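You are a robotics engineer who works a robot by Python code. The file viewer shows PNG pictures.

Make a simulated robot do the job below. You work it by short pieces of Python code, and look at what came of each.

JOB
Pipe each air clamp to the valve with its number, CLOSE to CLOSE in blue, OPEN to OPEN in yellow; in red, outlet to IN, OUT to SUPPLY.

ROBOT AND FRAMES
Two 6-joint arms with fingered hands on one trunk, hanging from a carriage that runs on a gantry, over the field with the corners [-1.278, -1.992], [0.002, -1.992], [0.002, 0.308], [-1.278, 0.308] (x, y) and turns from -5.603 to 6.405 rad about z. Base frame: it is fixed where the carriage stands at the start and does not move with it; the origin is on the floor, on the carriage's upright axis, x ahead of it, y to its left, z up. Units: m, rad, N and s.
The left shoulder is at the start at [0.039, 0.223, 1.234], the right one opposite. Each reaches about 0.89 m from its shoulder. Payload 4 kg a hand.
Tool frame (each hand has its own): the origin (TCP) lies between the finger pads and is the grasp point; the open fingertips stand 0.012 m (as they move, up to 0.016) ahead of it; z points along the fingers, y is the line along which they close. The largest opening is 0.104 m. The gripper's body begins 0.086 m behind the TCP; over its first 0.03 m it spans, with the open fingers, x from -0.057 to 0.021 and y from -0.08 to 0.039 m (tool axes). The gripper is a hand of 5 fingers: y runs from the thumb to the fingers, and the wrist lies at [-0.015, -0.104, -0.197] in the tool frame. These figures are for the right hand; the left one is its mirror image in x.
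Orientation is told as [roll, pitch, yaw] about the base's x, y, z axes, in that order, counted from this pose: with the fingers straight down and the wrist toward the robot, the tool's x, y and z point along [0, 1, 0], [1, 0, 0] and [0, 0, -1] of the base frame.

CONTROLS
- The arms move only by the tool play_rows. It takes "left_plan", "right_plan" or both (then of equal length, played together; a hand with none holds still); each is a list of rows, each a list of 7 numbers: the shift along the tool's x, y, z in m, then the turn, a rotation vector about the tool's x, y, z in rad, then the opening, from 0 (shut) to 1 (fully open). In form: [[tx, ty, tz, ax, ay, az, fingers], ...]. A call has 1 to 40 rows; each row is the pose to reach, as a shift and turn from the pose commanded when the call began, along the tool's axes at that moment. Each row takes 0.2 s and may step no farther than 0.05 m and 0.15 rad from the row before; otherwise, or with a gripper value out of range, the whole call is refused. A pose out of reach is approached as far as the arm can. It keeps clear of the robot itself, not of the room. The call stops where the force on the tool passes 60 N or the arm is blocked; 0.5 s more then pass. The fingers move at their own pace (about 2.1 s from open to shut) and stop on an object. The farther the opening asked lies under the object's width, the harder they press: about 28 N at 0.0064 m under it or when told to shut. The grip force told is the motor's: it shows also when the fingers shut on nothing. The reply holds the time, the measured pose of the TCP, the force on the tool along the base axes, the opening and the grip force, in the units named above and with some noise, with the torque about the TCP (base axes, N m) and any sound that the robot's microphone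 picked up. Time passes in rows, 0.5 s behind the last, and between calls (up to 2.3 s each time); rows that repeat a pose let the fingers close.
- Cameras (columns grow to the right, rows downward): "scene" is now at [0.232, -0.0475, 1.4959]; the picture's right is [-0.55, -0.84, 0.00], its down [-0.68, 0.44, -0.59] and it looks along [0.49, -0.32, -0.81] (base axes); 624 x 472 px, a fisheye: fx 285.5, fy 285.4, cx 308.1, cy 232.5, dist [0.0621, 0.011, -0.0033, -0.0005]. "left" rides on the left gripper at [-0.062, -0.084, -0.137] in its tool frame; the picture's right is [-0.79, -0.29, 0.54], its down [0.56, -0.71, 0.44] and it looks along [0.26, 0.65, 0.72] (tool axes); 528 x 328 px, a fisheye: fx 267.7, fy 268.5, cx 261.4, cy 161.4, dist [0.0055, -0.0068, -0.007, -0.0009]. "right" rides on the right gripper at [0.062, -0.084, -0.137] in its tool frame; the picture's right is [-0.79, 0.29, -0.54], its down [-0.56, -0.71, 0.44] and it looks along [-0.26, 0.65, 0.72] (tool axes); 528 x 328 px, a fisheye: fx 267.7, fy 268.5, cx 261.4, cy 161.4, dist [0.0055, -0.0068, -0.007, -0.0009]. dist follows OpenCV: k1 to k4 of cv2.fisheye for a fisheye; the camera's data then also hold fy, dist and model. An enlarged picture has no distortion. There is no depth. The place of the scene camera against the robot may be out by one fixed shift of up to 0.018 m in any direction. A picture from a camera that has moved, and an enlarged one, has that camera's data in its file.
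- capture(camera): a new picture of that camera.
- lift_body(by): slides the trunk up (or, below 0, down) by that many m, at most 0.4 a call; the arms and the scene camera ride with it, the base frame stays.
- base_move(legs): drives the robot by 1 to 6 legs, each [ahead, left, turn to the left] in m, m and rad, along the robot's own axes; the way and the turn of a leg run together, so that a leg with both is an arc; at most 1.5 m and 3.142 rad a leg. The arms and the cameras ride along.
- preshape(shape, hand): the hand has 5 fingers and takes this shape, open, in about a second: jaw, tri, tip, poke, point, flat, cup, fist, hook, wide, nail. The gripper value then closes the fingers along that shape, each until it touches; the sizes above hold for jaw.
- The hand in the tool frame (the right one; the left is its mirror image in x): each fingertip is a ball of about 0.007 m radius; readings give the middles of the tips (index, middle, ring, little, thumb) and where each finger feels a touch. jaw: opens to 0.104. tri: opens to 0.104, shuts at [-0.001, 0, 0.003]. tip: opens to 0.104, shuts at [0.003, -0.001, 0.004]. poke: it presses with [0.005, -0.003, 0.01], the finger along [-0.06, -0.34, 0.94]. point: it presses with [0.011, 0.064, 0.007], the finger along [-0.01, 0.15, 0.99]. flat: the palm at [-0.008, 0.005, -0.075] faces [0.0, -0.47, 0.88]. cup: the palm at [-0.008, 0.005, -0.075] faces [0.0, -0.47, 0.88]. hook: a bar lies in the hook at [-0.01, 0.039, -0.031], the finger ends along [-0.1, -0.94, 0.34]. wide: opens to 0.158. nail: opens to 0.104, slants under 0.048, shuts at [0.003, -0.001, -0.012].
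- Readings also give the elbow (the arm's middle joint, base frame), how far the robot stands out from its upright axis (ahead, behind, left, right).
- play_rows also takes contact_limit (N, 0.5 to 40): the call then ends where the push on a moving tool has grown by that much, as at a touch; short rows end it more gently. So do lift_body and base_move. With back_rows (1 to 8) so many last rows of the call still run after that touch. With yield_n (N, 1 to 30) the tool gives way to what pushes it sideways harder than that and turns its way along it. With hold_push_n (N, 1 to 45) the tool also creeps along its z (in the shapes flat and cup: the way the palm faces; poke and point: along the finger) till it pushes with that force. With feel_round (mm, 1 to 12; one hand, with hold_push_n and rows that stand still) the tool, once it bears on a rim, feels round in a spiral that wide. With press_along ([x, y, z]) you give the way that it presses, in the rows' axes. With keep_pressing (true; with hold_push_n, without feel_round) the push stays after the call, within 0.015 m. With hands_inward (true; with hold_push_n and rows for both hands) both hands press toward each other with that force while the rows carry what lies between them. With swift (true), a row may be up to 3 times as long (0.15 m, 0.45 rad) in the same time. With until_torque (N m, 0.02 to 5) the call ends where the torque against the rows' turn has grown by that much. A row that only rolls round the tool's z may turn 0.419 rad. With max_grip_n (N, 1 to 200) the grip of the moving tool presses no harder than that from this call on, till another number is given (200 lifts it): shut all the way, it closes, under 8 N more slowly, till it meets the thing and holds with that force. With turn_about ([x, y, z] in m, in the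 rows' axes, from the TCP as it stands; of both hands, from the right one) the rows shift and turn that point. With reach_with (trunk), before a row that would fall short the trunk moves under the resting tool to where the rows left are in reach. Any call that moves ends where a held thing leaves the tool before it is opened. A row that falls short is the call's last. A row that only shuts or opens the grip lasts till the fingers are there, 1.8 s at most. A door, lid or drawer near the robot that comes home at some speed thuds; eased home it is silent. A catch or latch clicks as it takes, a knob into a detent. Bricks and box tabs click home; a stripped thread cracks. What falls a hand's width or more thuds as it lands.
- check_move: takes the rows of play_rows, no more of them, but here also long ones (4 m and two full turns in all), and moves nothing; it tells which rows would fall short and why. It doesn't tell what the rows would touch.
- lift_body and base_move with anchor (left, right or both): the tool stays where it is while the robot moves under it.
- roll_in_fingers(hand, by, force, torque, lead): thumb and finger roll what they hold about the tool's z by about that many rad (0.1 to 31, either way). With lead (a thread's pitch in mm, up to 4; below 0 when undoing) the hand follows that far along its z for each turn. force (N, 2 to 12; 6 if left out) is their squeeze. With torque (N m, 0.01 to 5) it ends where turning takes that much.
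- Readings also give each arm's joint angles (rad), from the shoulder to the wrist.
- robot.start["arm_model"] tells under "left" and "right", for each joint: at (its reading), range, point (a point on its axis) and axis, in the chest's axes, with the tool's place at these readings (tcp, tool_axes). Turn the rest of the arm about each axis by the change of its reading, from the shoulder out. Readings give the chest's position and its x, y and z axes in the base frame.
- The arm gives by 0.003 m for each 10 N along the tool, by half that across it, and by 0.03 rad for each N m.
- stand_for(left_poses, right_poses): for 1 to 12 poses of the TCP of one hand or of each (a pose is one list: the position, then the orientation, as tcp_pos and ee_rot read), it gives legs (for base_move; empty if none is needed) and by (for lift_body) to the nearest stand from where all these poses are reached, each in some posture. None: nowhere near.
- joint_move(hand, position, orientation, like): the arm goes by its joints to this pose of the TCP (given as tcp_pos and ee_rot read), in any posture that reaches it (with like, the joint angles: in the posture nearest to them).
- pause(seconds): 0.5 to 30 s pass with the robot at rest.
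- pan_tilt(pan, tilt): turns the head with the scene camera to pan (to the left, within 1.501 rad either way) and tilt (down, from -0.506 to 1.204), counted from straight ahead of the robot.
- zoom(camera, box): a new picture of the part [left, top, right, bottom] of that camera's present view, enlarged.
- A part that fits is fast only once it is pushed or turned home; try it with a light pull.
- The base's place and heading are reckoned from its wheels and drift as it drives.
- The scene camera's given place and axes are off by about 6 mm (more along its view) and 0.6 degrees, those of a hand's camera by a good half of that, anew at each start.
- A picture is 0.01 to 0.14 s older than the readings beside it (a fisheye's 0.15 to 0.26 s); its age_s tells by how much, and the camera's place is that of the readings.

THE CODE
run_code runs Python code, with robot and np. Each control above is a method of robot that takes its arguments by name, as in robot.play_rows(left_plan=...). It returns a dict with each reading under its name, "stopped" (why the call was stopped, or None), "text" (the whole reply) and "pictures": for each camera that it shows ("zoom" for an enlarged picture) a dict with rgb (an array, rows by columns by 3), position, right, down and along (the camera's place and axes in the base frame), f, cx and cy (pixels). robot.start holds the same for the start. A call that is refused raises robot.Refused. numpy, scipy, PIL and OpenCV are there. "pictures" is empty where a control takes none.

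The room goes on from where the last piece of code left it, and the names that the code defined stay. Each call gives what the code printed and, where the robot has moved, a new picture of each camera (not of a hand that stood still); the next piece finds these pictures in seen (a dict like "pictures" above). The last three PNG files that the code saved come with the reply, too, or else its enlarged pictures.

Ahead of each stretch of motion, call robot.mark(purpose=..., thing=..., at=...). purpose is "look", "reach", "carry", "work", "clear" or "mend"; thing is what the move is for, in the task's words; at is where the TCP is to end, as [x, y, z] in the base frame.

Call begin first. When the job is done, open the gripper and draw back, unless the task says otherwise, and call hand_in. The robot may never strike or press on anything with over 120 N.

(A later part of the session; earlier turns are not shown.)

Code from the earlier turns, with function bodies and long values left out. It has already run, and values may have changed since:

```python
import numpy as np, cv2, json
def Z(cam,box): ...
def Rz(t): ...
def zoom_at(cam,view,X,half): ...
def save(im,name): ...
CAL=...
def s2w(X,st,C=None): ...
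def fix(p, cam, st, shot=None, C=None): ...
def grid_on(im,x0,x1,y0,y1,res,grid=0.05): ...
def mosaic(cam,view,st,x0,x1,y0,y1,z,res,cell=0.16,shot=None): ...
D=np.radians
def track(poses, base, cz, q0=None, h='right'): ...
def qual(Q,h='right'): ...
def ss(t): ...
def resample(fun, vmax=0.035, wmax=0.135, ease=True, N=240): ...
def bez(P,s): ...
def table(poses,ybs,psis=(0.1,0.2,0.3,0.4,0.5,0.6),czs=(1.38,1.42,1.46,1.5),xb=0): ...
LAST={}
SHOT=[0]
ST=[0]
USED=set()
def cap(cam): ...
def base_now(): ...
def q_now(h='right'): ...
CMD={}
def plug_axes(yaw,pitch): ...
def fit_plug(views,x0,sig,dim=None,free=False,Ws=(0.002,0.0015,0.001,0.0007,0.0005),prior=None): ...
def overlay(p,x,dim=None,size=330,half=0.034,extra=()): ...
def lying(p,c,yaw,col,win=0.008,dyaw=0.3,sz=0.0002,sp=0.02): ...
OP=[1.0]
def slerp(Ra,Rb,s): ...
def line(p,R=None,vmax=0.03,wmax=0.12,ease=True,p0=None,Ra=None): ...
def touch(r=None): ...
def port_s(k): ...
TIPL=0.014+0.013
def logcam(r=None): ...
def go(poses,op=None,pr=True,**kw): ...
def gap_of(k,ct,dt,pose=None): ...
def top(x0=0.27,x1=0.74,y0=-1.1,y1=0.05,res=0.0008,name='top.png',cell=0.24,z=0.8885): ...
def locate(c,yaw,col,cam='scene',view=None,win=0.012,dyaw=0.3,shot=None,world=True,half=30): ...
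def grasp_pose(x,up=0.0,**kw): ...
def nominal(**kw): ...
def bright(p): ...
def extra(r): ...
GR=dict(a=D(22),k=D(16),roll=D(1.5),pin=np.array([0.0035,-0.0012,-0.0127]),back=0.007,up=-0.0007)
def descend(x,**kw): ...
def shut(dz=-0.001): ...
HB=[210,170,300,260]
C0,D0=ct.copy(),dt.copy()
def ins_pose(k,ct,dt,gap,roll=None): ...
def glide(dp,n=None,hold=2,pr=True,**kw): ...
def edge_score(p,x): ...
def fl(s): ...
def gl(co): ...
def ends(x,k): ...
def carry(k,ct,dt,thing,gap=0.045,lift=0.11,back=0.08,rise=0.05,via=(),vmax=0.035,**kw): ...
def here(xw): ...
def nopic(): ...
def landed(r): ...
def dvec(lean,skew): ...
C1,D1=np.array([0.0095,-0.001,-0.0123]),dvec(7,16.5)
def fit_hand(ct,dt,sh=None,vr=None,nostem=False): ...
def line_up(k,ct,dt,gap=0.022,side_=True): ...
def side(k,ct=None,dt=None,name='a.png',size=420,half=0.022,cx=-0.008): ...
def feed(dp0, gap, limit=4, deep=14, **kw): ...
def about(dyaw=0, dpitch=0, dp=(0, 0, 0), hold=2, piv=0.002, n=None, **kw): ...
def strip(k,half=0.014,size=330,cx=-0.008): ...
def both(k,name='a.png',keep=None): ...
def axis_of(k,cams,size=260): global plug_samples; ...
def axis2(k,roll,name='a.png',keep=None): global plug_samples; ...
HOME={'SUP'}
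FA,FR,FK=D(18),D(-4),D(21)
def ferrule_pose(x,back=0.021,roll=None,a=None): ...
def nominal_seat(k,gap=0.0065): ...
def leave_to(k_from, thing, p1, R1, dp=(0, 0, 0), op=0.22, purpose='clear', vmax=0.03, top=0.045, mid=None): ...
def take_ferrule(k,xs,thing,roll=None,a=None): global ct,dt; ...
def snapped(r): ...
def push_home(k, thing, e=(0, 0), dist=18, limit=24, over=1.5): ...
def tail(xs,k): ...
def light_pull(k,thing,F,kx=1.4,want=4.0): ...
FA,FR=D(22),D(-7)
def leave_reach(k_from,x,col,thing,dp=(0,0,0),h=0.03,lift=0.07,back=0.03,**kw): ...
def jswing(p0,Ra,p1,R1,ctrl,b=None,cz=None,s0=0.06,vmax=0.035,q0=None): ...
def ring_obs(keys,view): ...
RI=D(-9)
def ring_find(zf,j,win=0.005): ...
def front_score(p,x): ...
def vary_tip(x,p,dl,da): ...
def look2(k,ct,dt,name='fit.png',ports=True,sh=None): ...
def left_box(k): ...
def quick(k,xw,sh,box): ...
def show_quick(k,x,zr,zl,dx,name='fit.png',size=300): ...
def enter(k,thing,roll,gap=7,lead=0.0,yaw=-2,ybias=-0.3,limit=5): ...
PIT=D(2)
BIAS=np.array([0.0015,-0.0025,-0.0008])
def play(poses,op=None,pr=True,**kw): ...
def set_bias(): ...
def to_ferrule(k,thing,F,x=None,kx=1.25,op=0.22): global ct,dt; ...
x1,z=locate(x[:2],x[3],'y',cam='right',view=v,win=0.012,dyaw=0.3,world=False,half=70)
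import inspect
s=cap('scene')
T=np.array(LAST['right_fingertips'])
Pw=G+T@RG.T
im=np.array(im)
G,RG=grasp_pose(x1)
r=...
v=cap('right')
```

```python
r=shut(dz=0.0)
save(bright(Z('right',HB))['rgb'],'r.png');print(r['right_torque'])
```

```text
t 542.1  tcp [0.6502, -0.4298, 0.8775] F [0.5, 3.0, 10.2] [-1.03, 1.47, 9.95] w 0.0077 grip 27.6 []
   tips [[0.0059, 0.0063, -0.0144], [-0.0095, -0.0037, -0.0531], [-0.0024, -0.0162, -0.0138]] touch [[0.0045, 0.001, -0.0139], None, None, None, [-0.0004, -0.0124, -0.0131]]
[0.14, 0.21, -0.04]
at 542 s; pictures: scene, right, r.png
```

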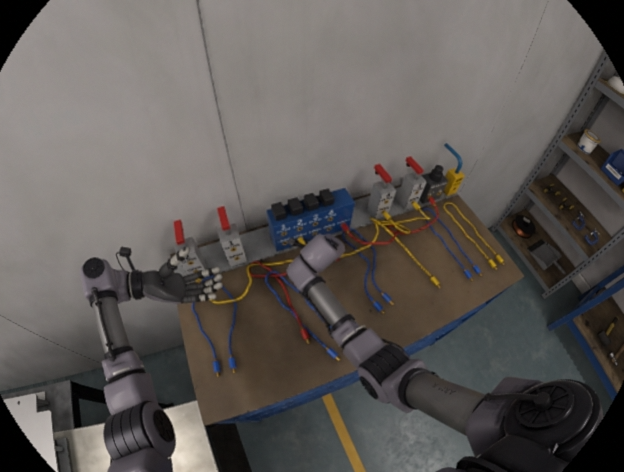

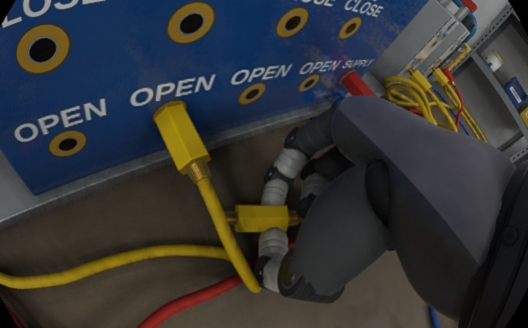

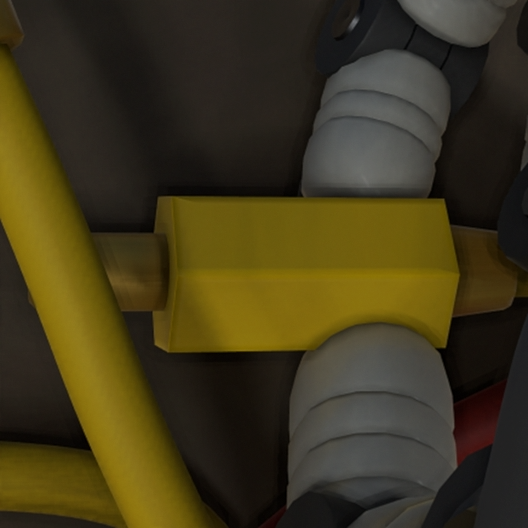

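```python
print(C0,D0,C1,D1,BIAS)
ct,dt=nominal();print(ct,dt);nopic()
```

```text
[ 0.0086 -0.0062 -0.0104] [ 0.8794 -0.4253  0.2137] [ 0.0095 -0.001  -0.0123] [ 0.9517 -0.2819  0.1219] [ 0.001  -0.0007  0.001 ]
[ 0.008  -0.0032 -0.0118] [ 0.8997 -0.4006  0.1736]
at 542 s; pictures: n.png
```

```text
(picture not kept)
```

```python
k='v3O';thing='yellow hose of clamp 3 to valve 3 OPEN'
print('RI',np.degrees(RI),'PIT',np.degrees(PIT))
pre,Rp=ins_pose(k,ct,dt,0.022);p0=CMD['p'].copy();Ra=CMD['R'].copy()
poses=resample(lambda s:(bez([p0,p0+[0,-0.002,0.03],pre+[-0.008,-0.002,0.002],pre],s),slerp(Ra,Rp,ss(np.clip((s-0.1)/0.9,0,1)))),0.012,0.125,N=40)
b,cz=base_now();print(len(poses),qual(track(poses+[ins_pose(k,ct,dt,-0.015)],b,cz,q_now())),pre)
robot.mark(purpose='carry',thing=thing,at=ins_pose(k,ct,dt,-0.007)[0].tolist())
r=go(poses,0.0,pr=False);print('t',r['time'],r['stopped'] or '','F',r['right_ft_force'],'w',r['right_width'],'grip',r['right_grip_force'],extra(r));touch();logcam()
ct,dt=look2(k,ct,dt);set_bias()
```

```text
RI -9.0 PIT 2.0
12 (np.float64(0.14), 0.58) [ 0.6559 -0.4327  0.9111]
t 545.0  F [-0.4, -0.2, 0.4] w 0.0039 grip 28.1 []
   tips [[0.0061, 0.0051, -0.0141], [-0.0106, -0.0027, -0.0586], [-0.0072, -0.0141, -0.0138]] touch [[0.0037, 0.0014, -0.0144], None, None, None, [-0.0038, -0.0111, -0.013]]
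pnp [] shift mm [0. 0. 0.] rms None
held [ 3.4 -5.9 -9.7] lean 25.0 skew 24.0 low by 1.9 | tip rel port [-25.4   4.8  -7.4] reading [-25.5   4.1  -8.7] yaw,pitch [  2.5 -12.9] | scores right 0.27 left 0.69 ring 0.21 dl 4.3 dx 0.5
   aim minus true, mm [ 0.   1.7 -1.6]
at 545 s; pictures: scene, right, fit.png
```

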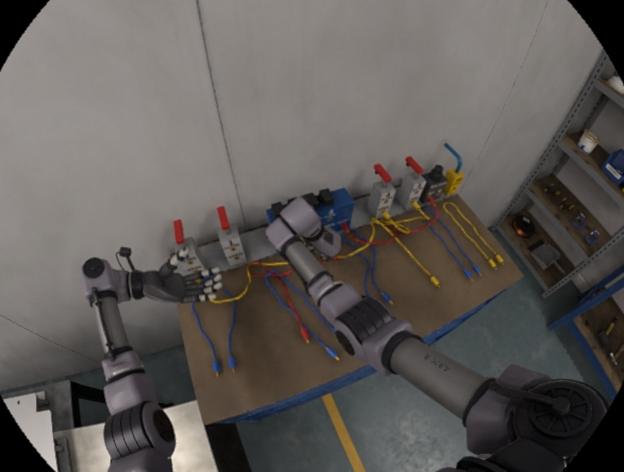

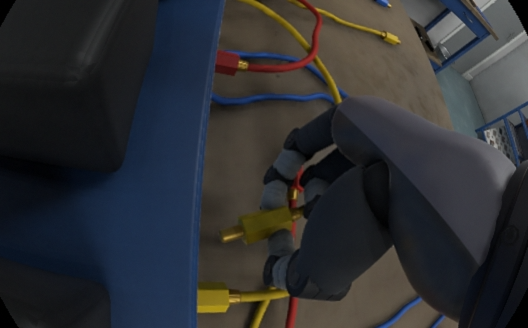

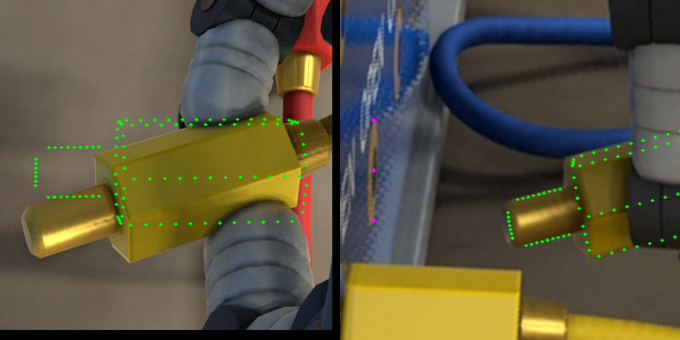

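```python
dt_=dvec(22,45);ct_=np.array([0.005,-0.008,-0.010])
ct,dt=look2(k,ct_,dt_,ports=False)
r=robot.capture(camera='right');print(r.get('text'))
```

```text
held [ 4.7 -8.9 -9.9] lean 18.8 skew 42.1 low by 1.5 | tip rel port [-23.9  14.4  -2.6] reading [-24.1  13.6  -3.8] yaw,pitch [18.6 -4.6] | scores right 0.62 left 0.68 ring 0.21 dl -0.3 dx -1.5
taken
at 545 s; pictures: fit.png
```

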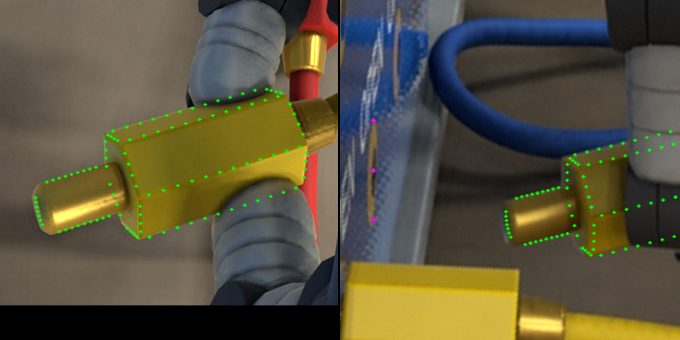

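```python
b,cz=base_now()
for sk in (30,36,42,48):
  for ri in (-9,0,-18):
    d_=dvec(18.8,sk);p1,R1=ins_pose(k,ct,d_,-0.007,roll=D(ri))
    print(sk,ri,'cam',np.round(p1+R1@[0.062,-0.084,-0.137],3),qual(track([(p1,R1)],b,cz,q_now())))
print('now cam',np.round(CMD['p']+CMD['R']@[0.062,-0.084,-0.137],3))
nopic()
```

```text
30 -9 cam [ 0.727 -0.422  1.078] (np.float64(0.42), 0)
30 0 cam [ 0.727 -0.399  1.074] (np.float64(0.38), 0)
30 -18 cam [ 0.727 -0.446  1.078] (np.float64(0.45), 0)
36 -9 cam [ 0.73  -0.432  1.078] (np.float64(0.43), 0)
36 0 cam [ 0.73  -0.408  1.075] (np.float64(0.39), 0)
36 -18 cam [ 0.73  -0.455  1.076] (np.float64(0.43), 0)
42 -9 cam [ 0.733 -0.441  1.077] (np.float64(0.42), 0)
42 0 cam [ 0.733 -0.418  1.076] (np.float64(0.32), 0)
42 -18 cam [ 0.733 -0.465  1.074] (np.float64(0.42), 0)
48 -9 cam [ 0.734 -0.451  1.076] (np.float64(0.34), 0)
48 0 cam [ 0.734 -0.427  1.077] (np.float64(0.13), 0)
48 -18 cam [ 0.734 -0.474  1.072] (np.float64(0.42), 0)
now cam [ 0.716 -0.406  1.072]
at 545 s; pictures: n.png
```

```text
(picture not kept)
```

```python
def aim(k,ct,dt,gap,yaw=0,dy=0,dz=0,roll=None):
    p1,R1=ins_pose(k,ct,dt,gap/1000,roll);Rr=Rz(D(yaw));tp=p1+R1@(ct+TIPL*dt);return tp+Rr@(p1-tp)+np.array([0,dy,dz])/1000,Rr@R1
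p1,R1=aim(k,ct,dt,15,yaw=8,roll=D(-12))
r=go(line(p1,R1,vmax=0.012,wmax=0.08),0.0,pr=False,max_grip_n=16);print('t',r['time'],r['stopped'] or '','F',r['right_ft_force'],'w',r['right_width'],'grip',r['right_grip_force'],extra(r));touch();logcam()
ct,dt=look2(k,ct,dt)
```

```text
t 546.3  F [-0.1, 0.1, -0.7] w 0.0036 grip 16.4 []
   tips [[0.0057, 0.005, -0.0116], [-0.0106, -0.0027, -0.0586], [-0.0055, -0.0142, -0.012]] touch [[0.0044, 0.0011, -0.0126], None, None, None, [-0.003, -0.0113, -0.0118]]
pnp [] shift mm [0. 0. 0.] rms None
held [  6.3  -8.8 -10. ] lean 20.6 skew 36.9 low by -0.8 | tip rel port [-14.8  -2.3  -2.9] reading [-13.6  -2.6  -2.6] yaw,pitch [ 3.4 -1.1] | scores right 0.64 left 0.68 ring 0.18 dl 1.8 dx 0.5
at 547 s; pictures: scene, right, fit.png
```

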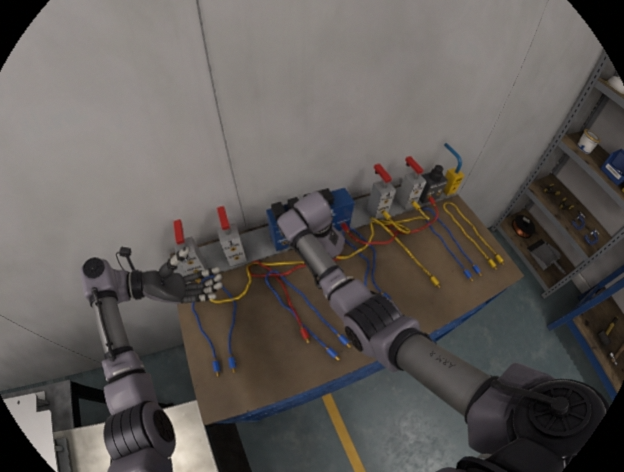

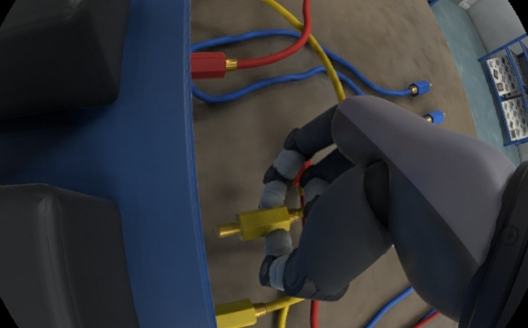

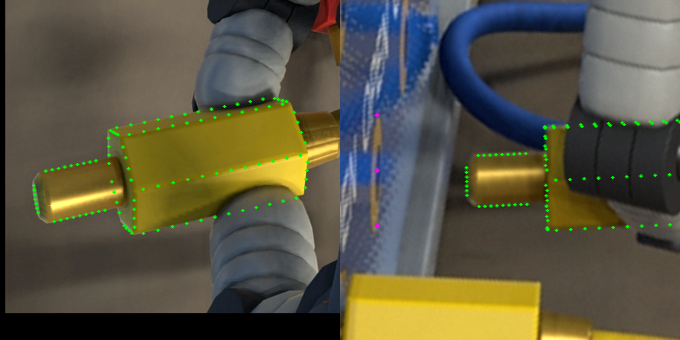

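```python
def plug_ref(keys,name=None):
    st=ST[0];v=fix(cap('right'),'right',st);out=[];ims=[]
    for j in keys:
        X,yw=port_s(j);z=zoom_at('right',v,X+[-0.015,0,0],34)
        if z is None:continue
        z=fix(z,'right',st);c=[]
        for ro in (0,0.35,0.7):
          for dy in(-0.002,0.002):
            x=fit_plug([z],np.r_[X-[0.0145,dy,0],yw,0,ro],np.r_[.004,.004,.00003,.02,.001,.5],Ws=(0.003,0.002,0.001,0.0005))[0];c.append((edge_score(z,x),x))
        s,x=max(c,key=lambda a:a[0]);e=(x[:3]+0.0145*plug_axes(x[3],x[4])[0]-X)*1000;print(j,'score %.2f'%s,np.round(e,1),'yaw %.1f'%np.degrees(x[3]-yw));out.append(e);ims.append(overlay(bright(z),x,size=300,half=0.03,extra=[X]))
    save(np.hstack(ims),name or 'ref.png');return out
plug_ref(['v2O','SUP'])
```

```text
v2O score 0.27 [ 0.6 -2.2 -0. ] yaw 1.9
SUP score 0.32 [ 0.3 -1.4 -0. ] yaw 1.8
at 551 s; pictures: ref.png
```

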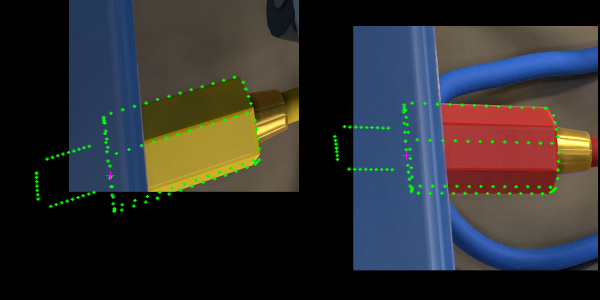

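```python
def fake_shot(dw):
    v=cap('right');SHOT[0]+=1;CAL['shot'][('right',SHOT[0])]=np.r_[np.c_[v['right'],v['down'],v['along']].T@(np.array(dw)/1000),0,0,0];return SHOT[0]
sh=fake_shot([-0.4,1.8,0]);ct,dt=look2(k,ct,dt,ports=False,sh=sh);set_bias();print(np.degrees(RI),np.degrees(PIT))
```

```text
held [  7.1  -8.8 -10.7] lean 22.6 skew 35.0 low by -2.0 | tip rel port [-14.9  -1.7  -3.3] reading [-13.2  -3.9  -2.9] yaw,pitch [ 2.2 -3.6] | scores right 0.64 left 0.69 ring 0.18 dl 2.1 dx 0.5
   aim minus true, mm [ 1.7 -1.7  0. ]
-9.0 2.0
at 556 s; pictures: scene, fit.png
```

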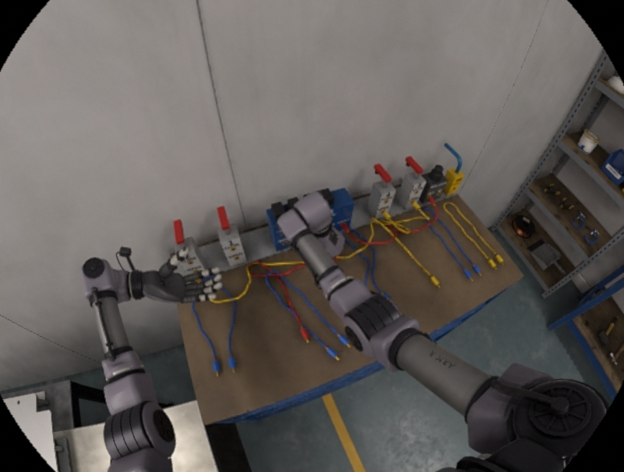

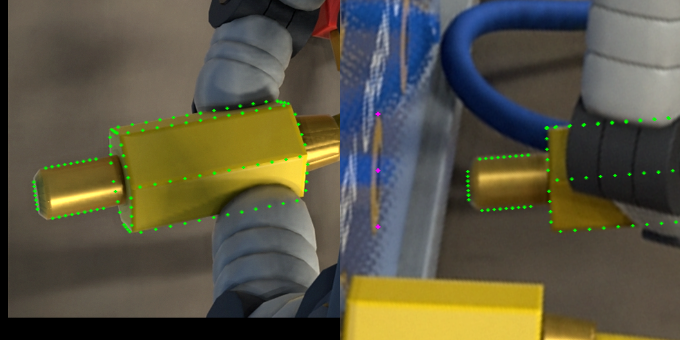

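```python
def hex_roll(sh):
    zr=fix(Z('right',HB),'right',ST[0],sh);c=CMD['p']+CMD['R']@ct;d=CMD['R']@dt;C=[]
    for r_ in(0,0.26,0.52,0.78):
        y=fit_plug([zr],np.r_[c,np.arctan2(d[1],d[0]),np.arcsin(d[2]),r_],np.r_[.003,.003,.00003,.1,.001,.3],Ws=(0.0015,0.001,0.0005))[0];C.append((edge_score(zr,y),y[5]))
    return max(C)[1]
RI=D(-12);PIT=D(2);ro=hex_roll(SHOT[0]);print('roll',ro)
r=enter(k,thing,ro,gap=7,lead=0.0,yaw=0);touch()
```

```text
roll 0.09795567198370589
t 561.1 quick: tip [-6.4  1.7  0.4] yaw,pitch [0.8 2. ] scores [0.52 0.73 0.16 0.4 ]
feed t 564.4 stopped in row 9 ( of 10 F [-3.0, 0.6, 0.0] grip 18.5 tip [ 6.1 -3.5  1.1] []
   tips [[0.0058, 0.0062, -0.0109], [-0.0106, -0.0027, -0.0586], [-0.0064, -0.0131, -0.0141]] touch [[0.0038, 0.0029, -0.0111], None, None, None, [-0.0029, -0.0091, -0.0131]]
at 564 s; pictures: scene, right, fit.png
```

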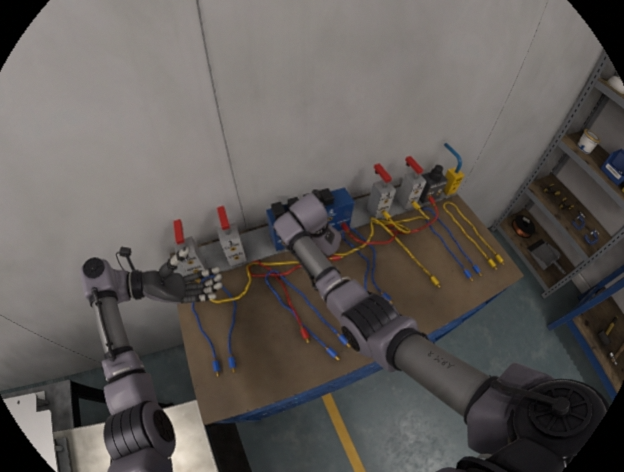

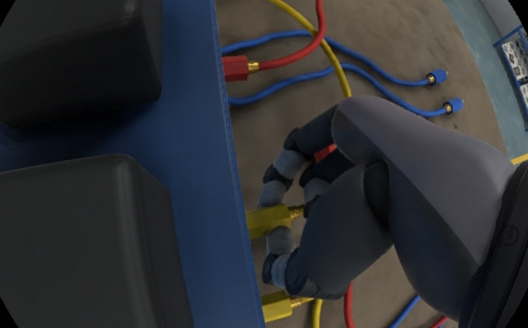

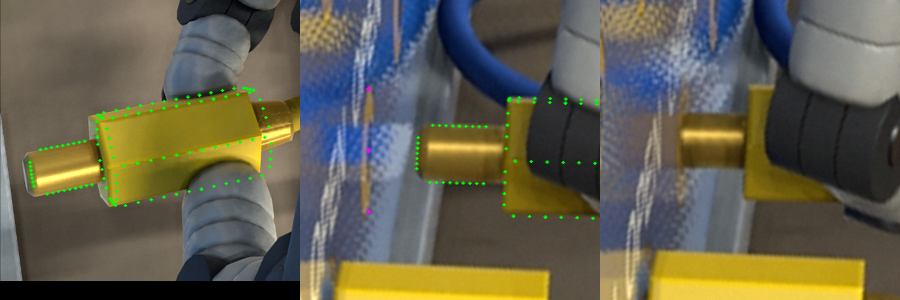

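```python
both(k)
```

```text
at 564 s; pictures: a.png
```

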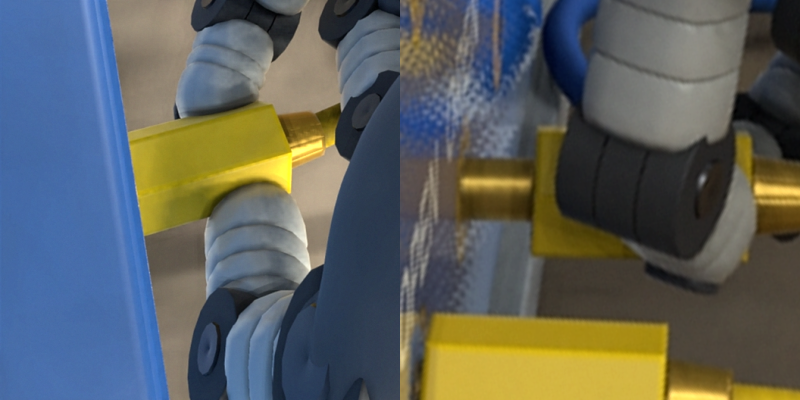

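```python
F=about(dyaw=-6,dp=(3,0,0));touch();both(k)
```

```text
about -6 0 [3. 0. 0.] t 565.3 F [-3.69 -0.05  0.1 ] T [-0.02, -0.05, 0.03] grip 18.0 tip [ 8.1 -4.3 -0.8]  
   tips [[0.0058, 0.0062, -0.0109], [-0.0106, -0.0027, -0.0586], [-0.0064, -0.0131, -0.0141]] touch [[0.0041, 0.003, -0.011], None, None, None, [-0.0038, -0.0089, -0.0129]]
at 565 s; pictures: scene, right, a.png
```

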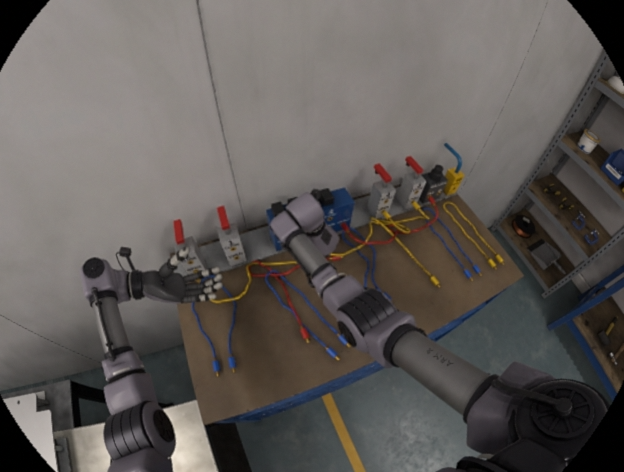

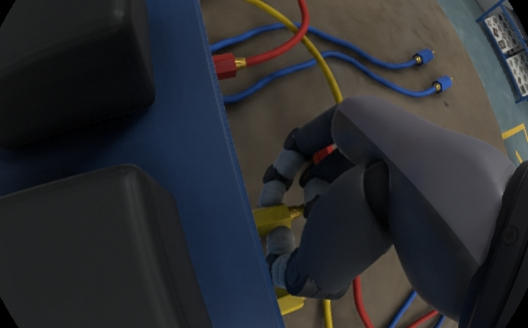

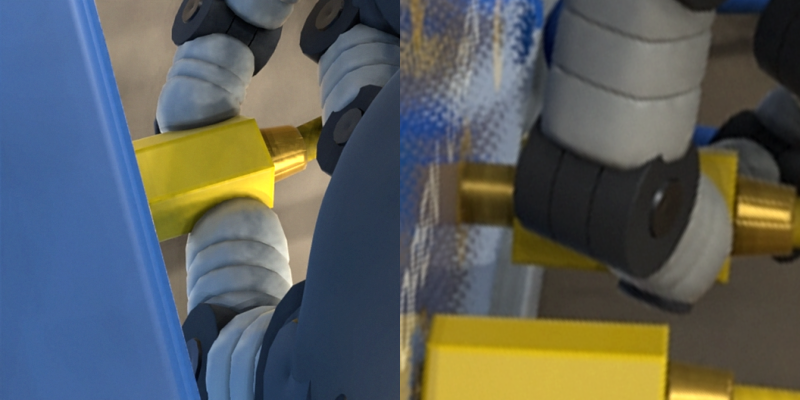

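```python
def regrip(k,thing,dp=(0,0,0),x=None,op=0.3,dy=1.0):
    global ct,dt
    x=nominal_seat(k) if x is None else x;G,RG=ferrule_pose(x);G=G+[0,0.0005,0.002];pa=CMD['p'].copy();Ra=CMD['R'].copy();p0=pa+np.array(dp)/1000
    robot.mark(purpose='work',thing=thing+': press home',at=(G+[0.008,0,0]).tolist())
    un=[(p0,Ra)]*(2 if np.any(dp) else 0);pin=GR['pin'];a=p0+Ra@pin;b_=G+RG@pin
    def f(s):
        R=slerp(Ra,RG,s);return a+(b_-a)*ss(s)+[0,dy/1000*np.sin(np.pi*s),0]-R@pin,R
    mv=resample(f,0.008,0.09,ease=False,N=20);poses=un+[(p0,Ra)]+mv
    r=go(poses,[0.0]*len(un)+[op]+list(np.linspace(op,0.22,len(mv))),pr=False);logcam();dt=nominal(a=FA,k=FK)[1];ct=GR['pin']+dt*0.021
    print('t',r['time'],r['stopped'] or '','F',r['right_ft_force'],r.get('right_touch'),'tip',gap_of(k,ct,dt),extra(r));return r
r=regrip(k,thing,dp=(1.2,0,1.5));both(k)
```

```text
t 568.4  F [-0.7, -1.1, -0.5] None tip [ 8.  -2.1  0.7] []
at 568 s; pictures: scene, right, a.png
```

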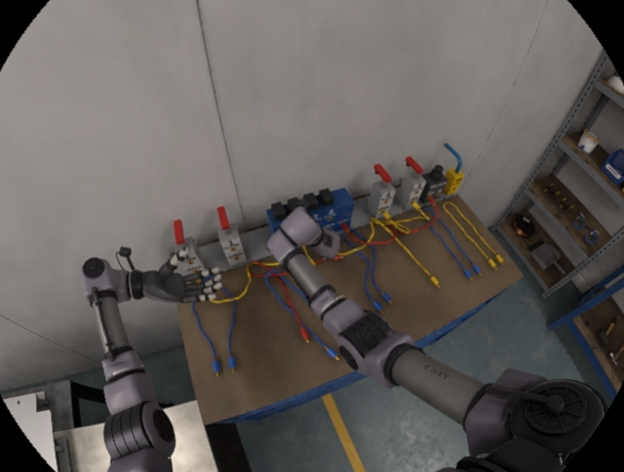

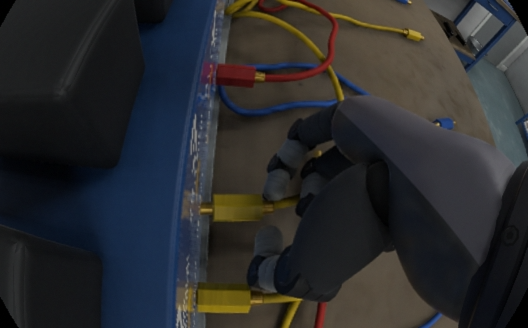

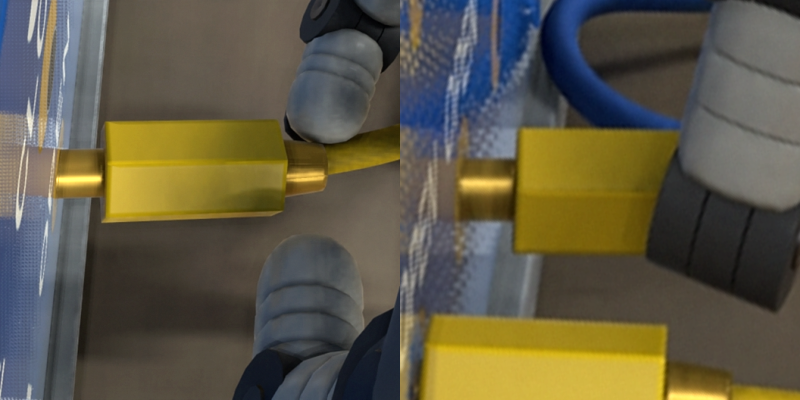

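```python
def shut_here(dp=(0,0,0)):
    p=CMD['p']+np.array(dp)/1000;Rn=CMD['R'].copy();n=2 if np.any(dp) else 1
    r=play([(p,Rn)]*(n+1),[OP[0]]*(n-1)+[0,0],pr=False,max_grip_n=200);print('shut t',r['time'],'F',r['right_ft_force'],'w',r['right_width'],'grip',r['right_grip_force']);touch();return r
def level(r):
    T=r.get('right_touch');P=r['right_fingertips']
    if not T or T[0] is None or T[4] is None:return None
    return ((T[0][2]-P[0][2])+(T[4][2]-P[4][2]))/2*1000
r=shut_here();lv=level(r);print('level',lv)
if lv is not None and abs(lv)<1.6:
    F=push_home(k,thing,e=(0.5,0),dist=17)
both(k)
```

```text
shut t 570.3 F [-0.2, -0.7, -1.1] w 0.0058 grip 12.8
   tips [[0.0074, 0.0106, -0.0134], [-0.0096, -0.0043, -0.051], [0.0001, -0.0064, -0.0138]] touch [[0.0048, 0.007, -0.0133], None, None, None, [0.0026, -0.0012, -0.0132]]
level 0.3500000000000005
push t 572.7 stopped in row 10 (right hand) F [-23.19  -0.98   1.32] grip 28.2 tip [10.5 -3.7 -3.1] []
at 573 s; pictures: scene, right, a.png
```

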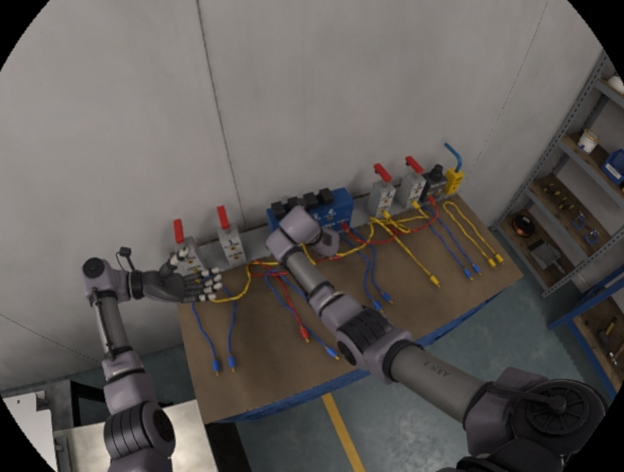

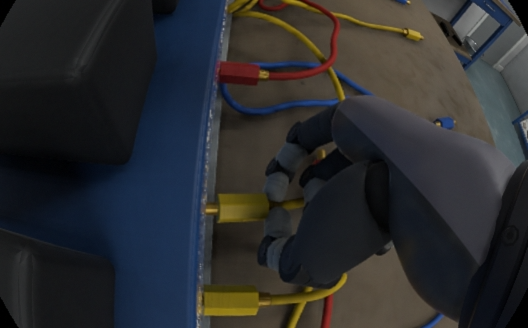

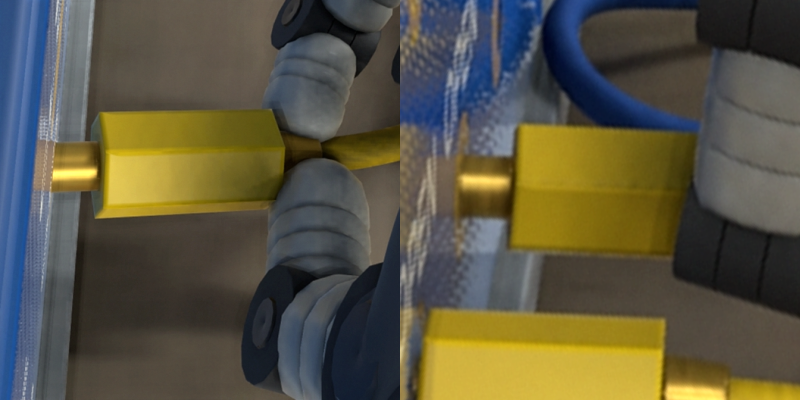

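```python
F=glide((-2.5,4,3.5),n=4);print(extra(LAST),LAST['right_torque']);both(k)
```

```text
glide [-2.5  4.   3.5] t 574.0 F [-6.07 -2.13 -0.38] grip 28.2 tip [ 9.8 -1.6 -1.5]  
[] [0.05, -0.01, -0.08]
at 574 s; pictures: scene, right, a.png
```

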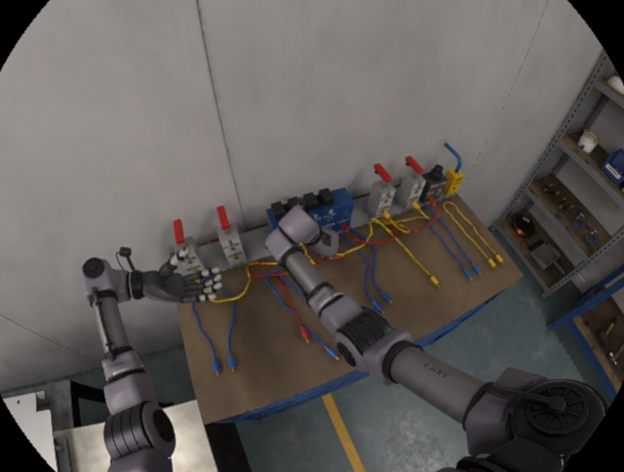

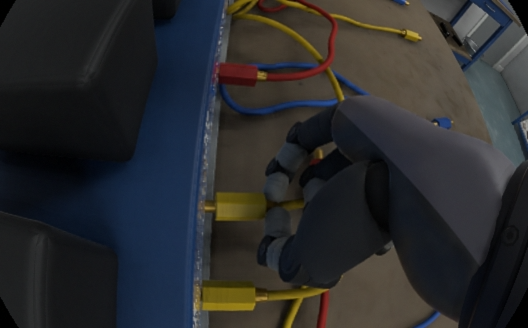

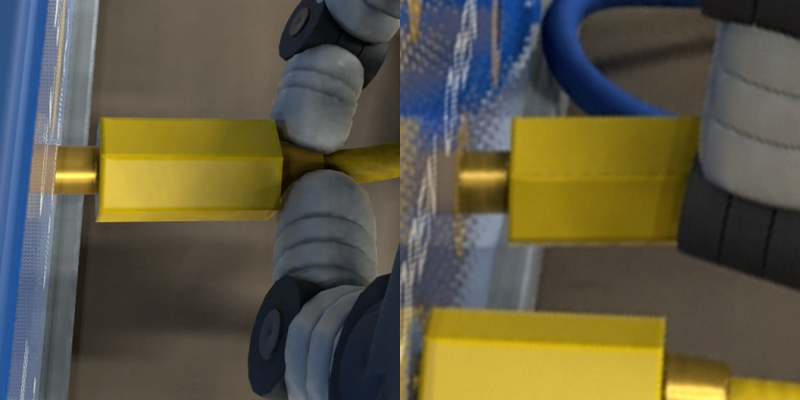

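```python
F=push_home(k,thing,e=(2.6,0.8),dist=14,limit=19,over=1.2);both(k)
```

```text
push t 576.0  F [-21.49  -0.72   1.54] grip 28.4 tip [15.3 -0.  -0.7] ['heard: snap']
at 576 s; pictures: scene, right, a.png
```

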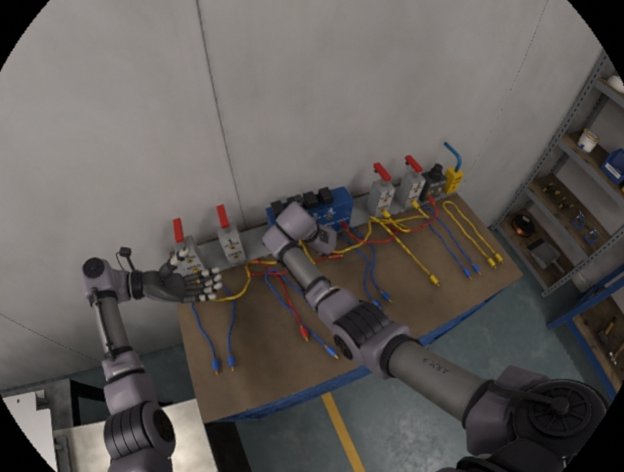

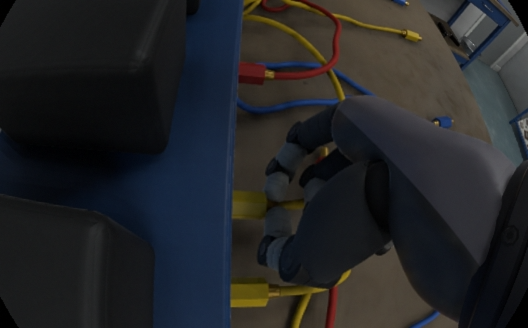

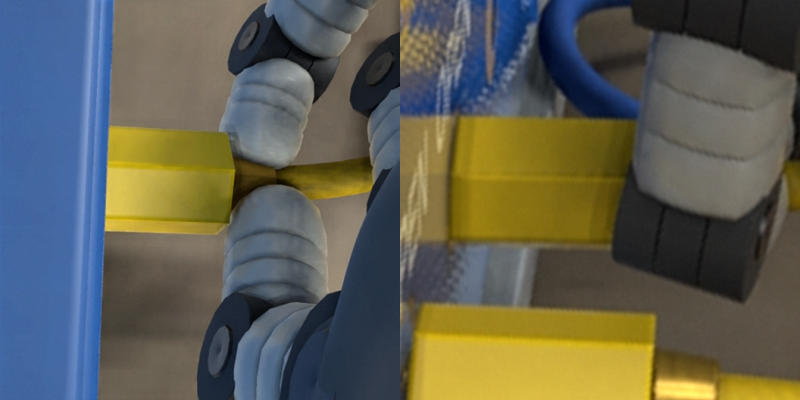

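```python
F=light_pull(k,thing,F,kx=1.7);print(HOME)
top(0.30,0.74,-1.1,-0.42,res=0.0008)
x1,z=locate(np.array([0.426,-0.7285]),D(187),'Y' if 'Y' in str(inspect.getsource(lying)) else 'y')
```

```text
glide [-15.    0.3  -0.9] t 577.3 F [ 4.58 -2.1  -1.83] grip 27.9 tip [15.2  0.9  1.7]  
{'v2O', 'SUP', 'v3O'}
plug scene [ 0.4267 -0.7289  0.8883] yaw 186.5 pitch -0.4 inl 0.95 score 1.20
at 577 s; pictures: scene, right, left, top.png
```

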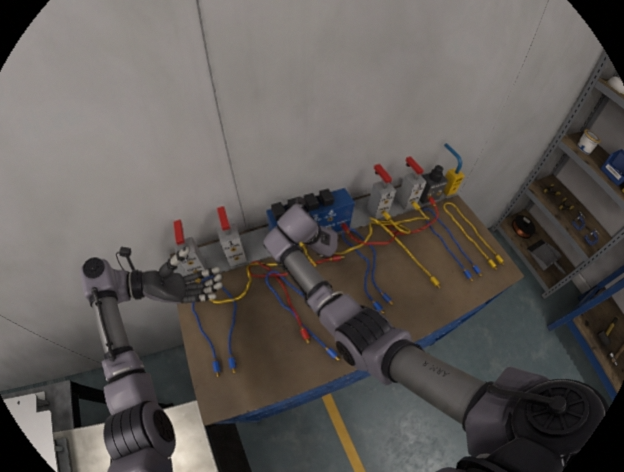

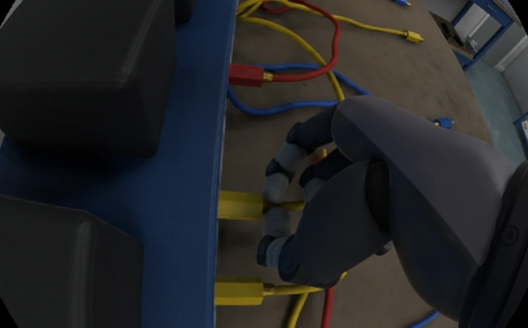

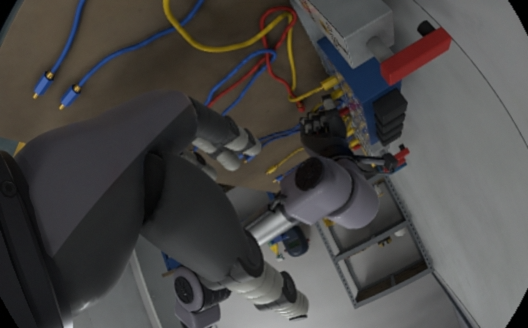

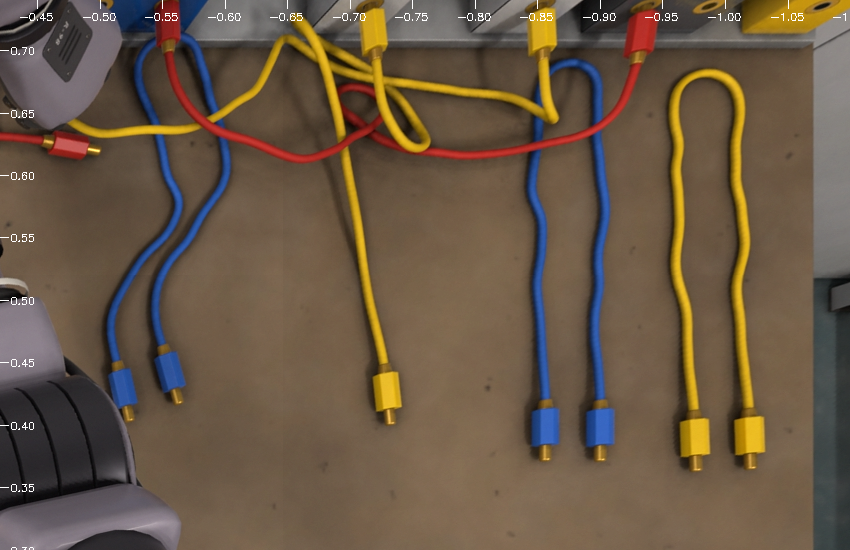

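```python
USED.add('v3O');GR.update(a=D(12),k=D(24),up=-0.003,back=0.006);RI=D(-9);PIT=D(2)
b,cz=base_now();P=ends(x1,'v4O')
for p_ in P:print(qual(track(p_,b,cz)))
table(P[0],np.arange(-0.4,-0.19,0.04),psis=(0.1,0.2,0.3),czs=(1.39,1.43))
table(P[1],np.arange(-0.4,-0.19,0.04),psis=(0.1,0.2,0.3),czs=(1.39,1.43))
nopic()
```

```text
(np.float64(0.45), 0.22)
(np.float64(0.3), 0.57)
yb [-0.4  -0.36 -0.32 -0.28 -0.24 -0.2 ] cz (1.39, 1.43)
0.10  7 8 8 8 7 5 |  8 8 8 8 7 .
0.20  9 9 9 9 9 7 |  9 9 9 9 9 .
0.30  9 9 8 8 8 8 |  9 9 9 9 9 3
yb [-0.4  -0.36 -0.32 -0.28 -0.24 -0.2 ] cz (1.39, 1.43)
0.10  . . . . . . |  . . . . . .
0.20  . . . 5 5 5 |  . . . . . .
0.30  2 4 4 4 4 4 |  . . 3 6 6 7
at 577 s; pictures: n.png
```

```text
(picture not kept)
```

```python
x1=leave_reach('v3O',x1,'Y','yellow hose of clamp 4',dp=(0.003,-0.001,-0.0005))
```

```text
rows 31 qual (np.float64(0.37), 0.21)
[[0.677, -0.429, 0.923], [0.653, -0.439, 0.961], [0.629, -0.457, 0.972], [0.606, -0.48, 0.979], [0.583, -0.506, 0.982], [0.56, -0.534, 0.983], [0.536, -0.567, 0.983], [0.51, -0.604, 0.979], [0.481, -0.648, 0.971], [0.447, -0.705, 0.945], [0.434, -0.728, 0.902]]
t 584.4  F [-0.3, -0.8, -0.3] []
   camera pose - aim mm [0.2 2.  0. ] [ 1.6  5.9 -7.3]
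plug right [ 0.4269 -0.7301  0.8882] yaw 186.2 pitch 0.6 inl 0.76 score 1.21
   vs scene mm [ 0.2 -1.3 -0.1] deg -0.3
at 584 s; pictures: scene, right, fit.png
```

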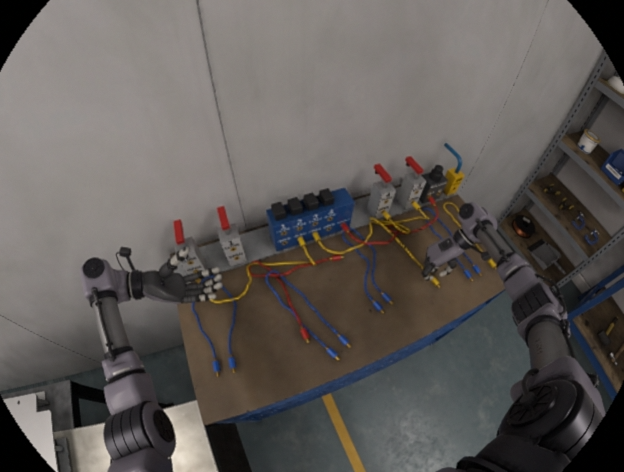

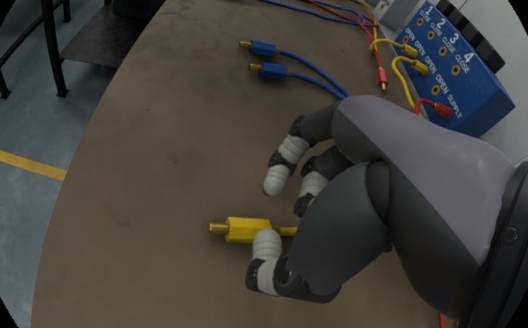

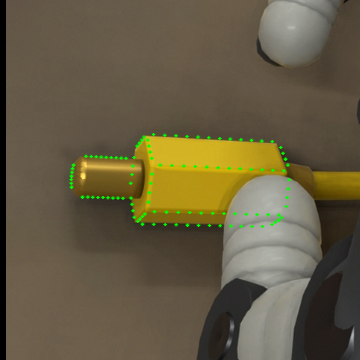

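```python
r=descend(x1);print(landed(r))
if landed(r):r=shut()
save(bright(Z('right',HB))['rgb'],'r.png')
```

```text
t 586.1  tcp [0.4354, -0.7319, 0.8737] aim [ 0.4339 -0.7293  0.872 ] mean F [-0.67, 0.65, 4.66] T [0.04, -0.01, -0.02]
   tips [[0.0084, 0.0176, -0.0129], [-0.0103, -0.0041, -0.0463], [0.0011, -0.0202, -0.0122]] touch [[0.0045, 0.0179, -0.0063], None, None, None, [-0.0045, -0.0139, -0.0057]]
True
t 587.5  tcp [0.4335, -0.7323, 0.8724] F [0.0, -0.6, 5.0] [-0.25, 1.05, 6.09] w 0.0105 grip 22.5 []
   tips [[0.0073, 0.0085, -0.0152], [-0.0109, -0.0038, -0.052], [-0.0019, -0.0097, -0.0159]] touch [[0.0056, 0.0079, -0.0148], None, None, None, [-0.0002, -0.0053, -0.0134]]
at 588 s; pictures: scene, right, r.png
```

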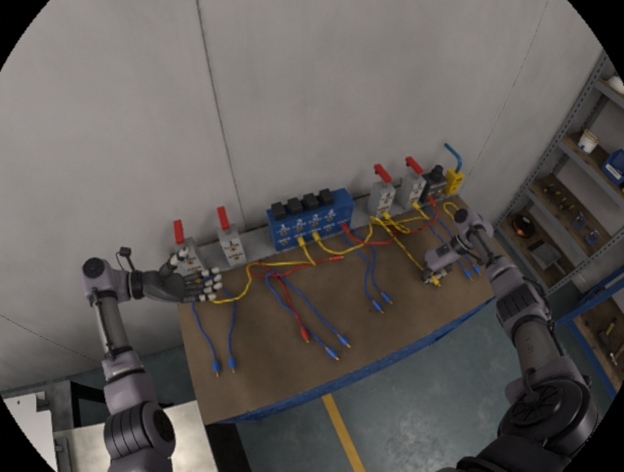

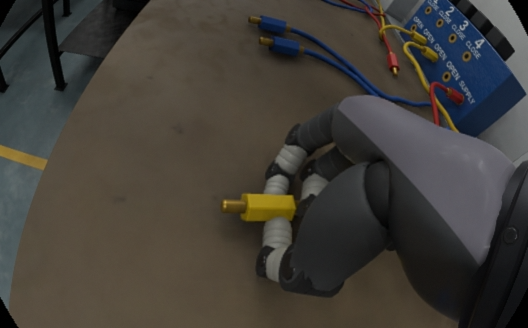

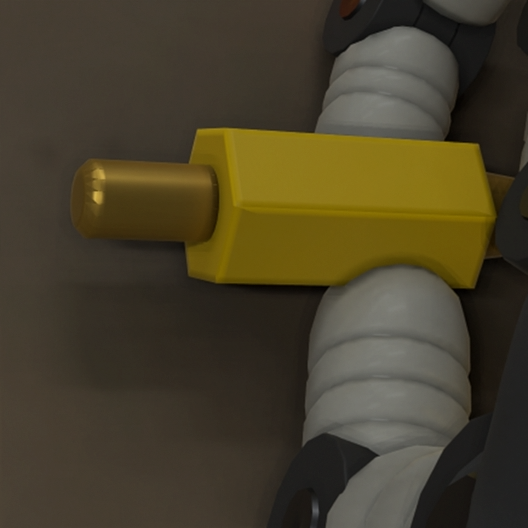

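```python
k='v4O';thing='yellow hose of clamp 4 to valve 4 OPEN';ct,dt=C1.copy()*0.5+C0*0.5,dvec(12,21)
r=carry(k,ct,dt,thing,gap=0.032,lift=0.09,back=0.07,rise=0.05,max_grip_n=18);touch()
ct,dt=look2(k,ct,dt);set_bias()
```

```text
carry rows [(30, (np.float64(0.36), 0.24)), (27, (np.float64(0.28), 0.27))]
t 594.5  F [-0.1, 0.8, -0.4] w 0.0053 grip 8.0 []
   tips [[0.0069, 0.0085, -0.0123], [-0.0102, -0.0024, -0.0588], [-0.0026, -0.0112, -0.0126]] touch [[0.0057, 0.0071, -0.0122], None, None, None, [-0.0006, -0.006, -0.0133]]
pnp ['v4C', 'v4O'] shift mm [-0.6  1.8  0.4] rms 0.46
held [  9.   -6.8 -21.6] lean 14.4 skew 14.0 low by -10.5 | tip rel port [-34.8  -1.6  10.1] reading [-34.2  -3.6  11.2] yaw,pitch [-6.1 -1.2] | scores right 0.26 left 0.52 ring 0.14 dl 5.2 dx 2.5
   aim minus true, mm [ 0.5 -1.7 -0.4]
at 594 s; pictures: scene, right, fit.png
```

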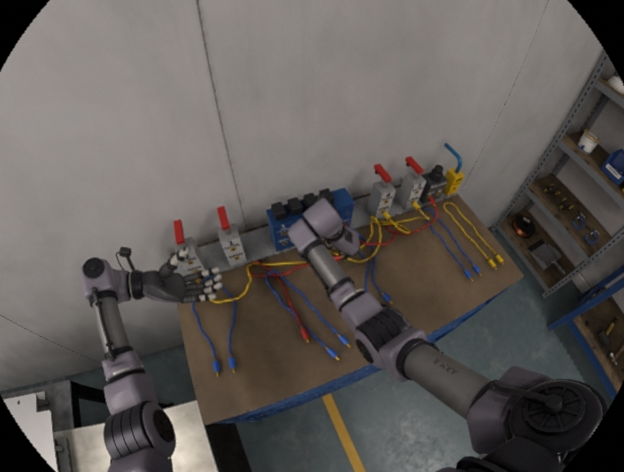

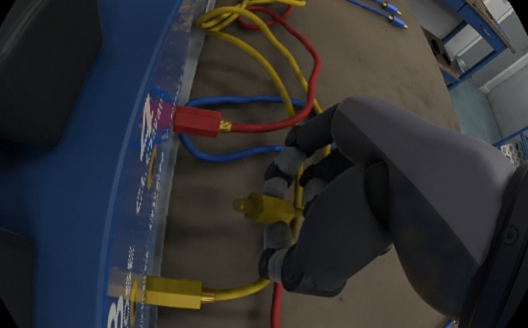

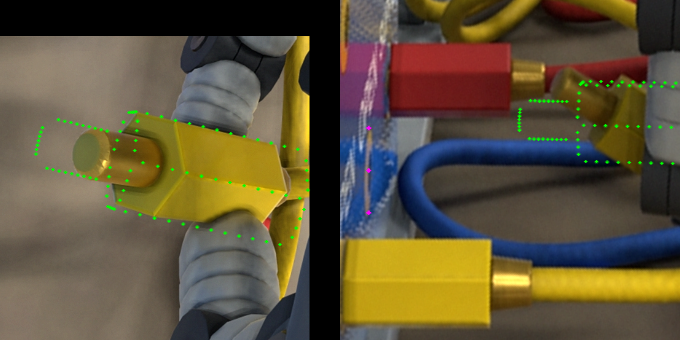

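```python
c_,d_=look2(k,np.array([0.006,-0.004,-0.016]),dvec(-25,20),ports=False,sh=SHOT[0])
top(0.55,0.74,-0.75,-0.38,res=0.0005)
```

```text
held [  7.7  -3.5 -17.4] lean -16.1 skew 30.4 low by -3.0 | tip rel port [-40.    1.7  19.8] reading [-39.5  -0.4  20.8] yaw,pitch [ 5.8 31.5] | scores right 0.64 left 0.79 ring 0.14 dl 3.5 dx -0.5
at 594 s; pictures: fit.png, top.png
```

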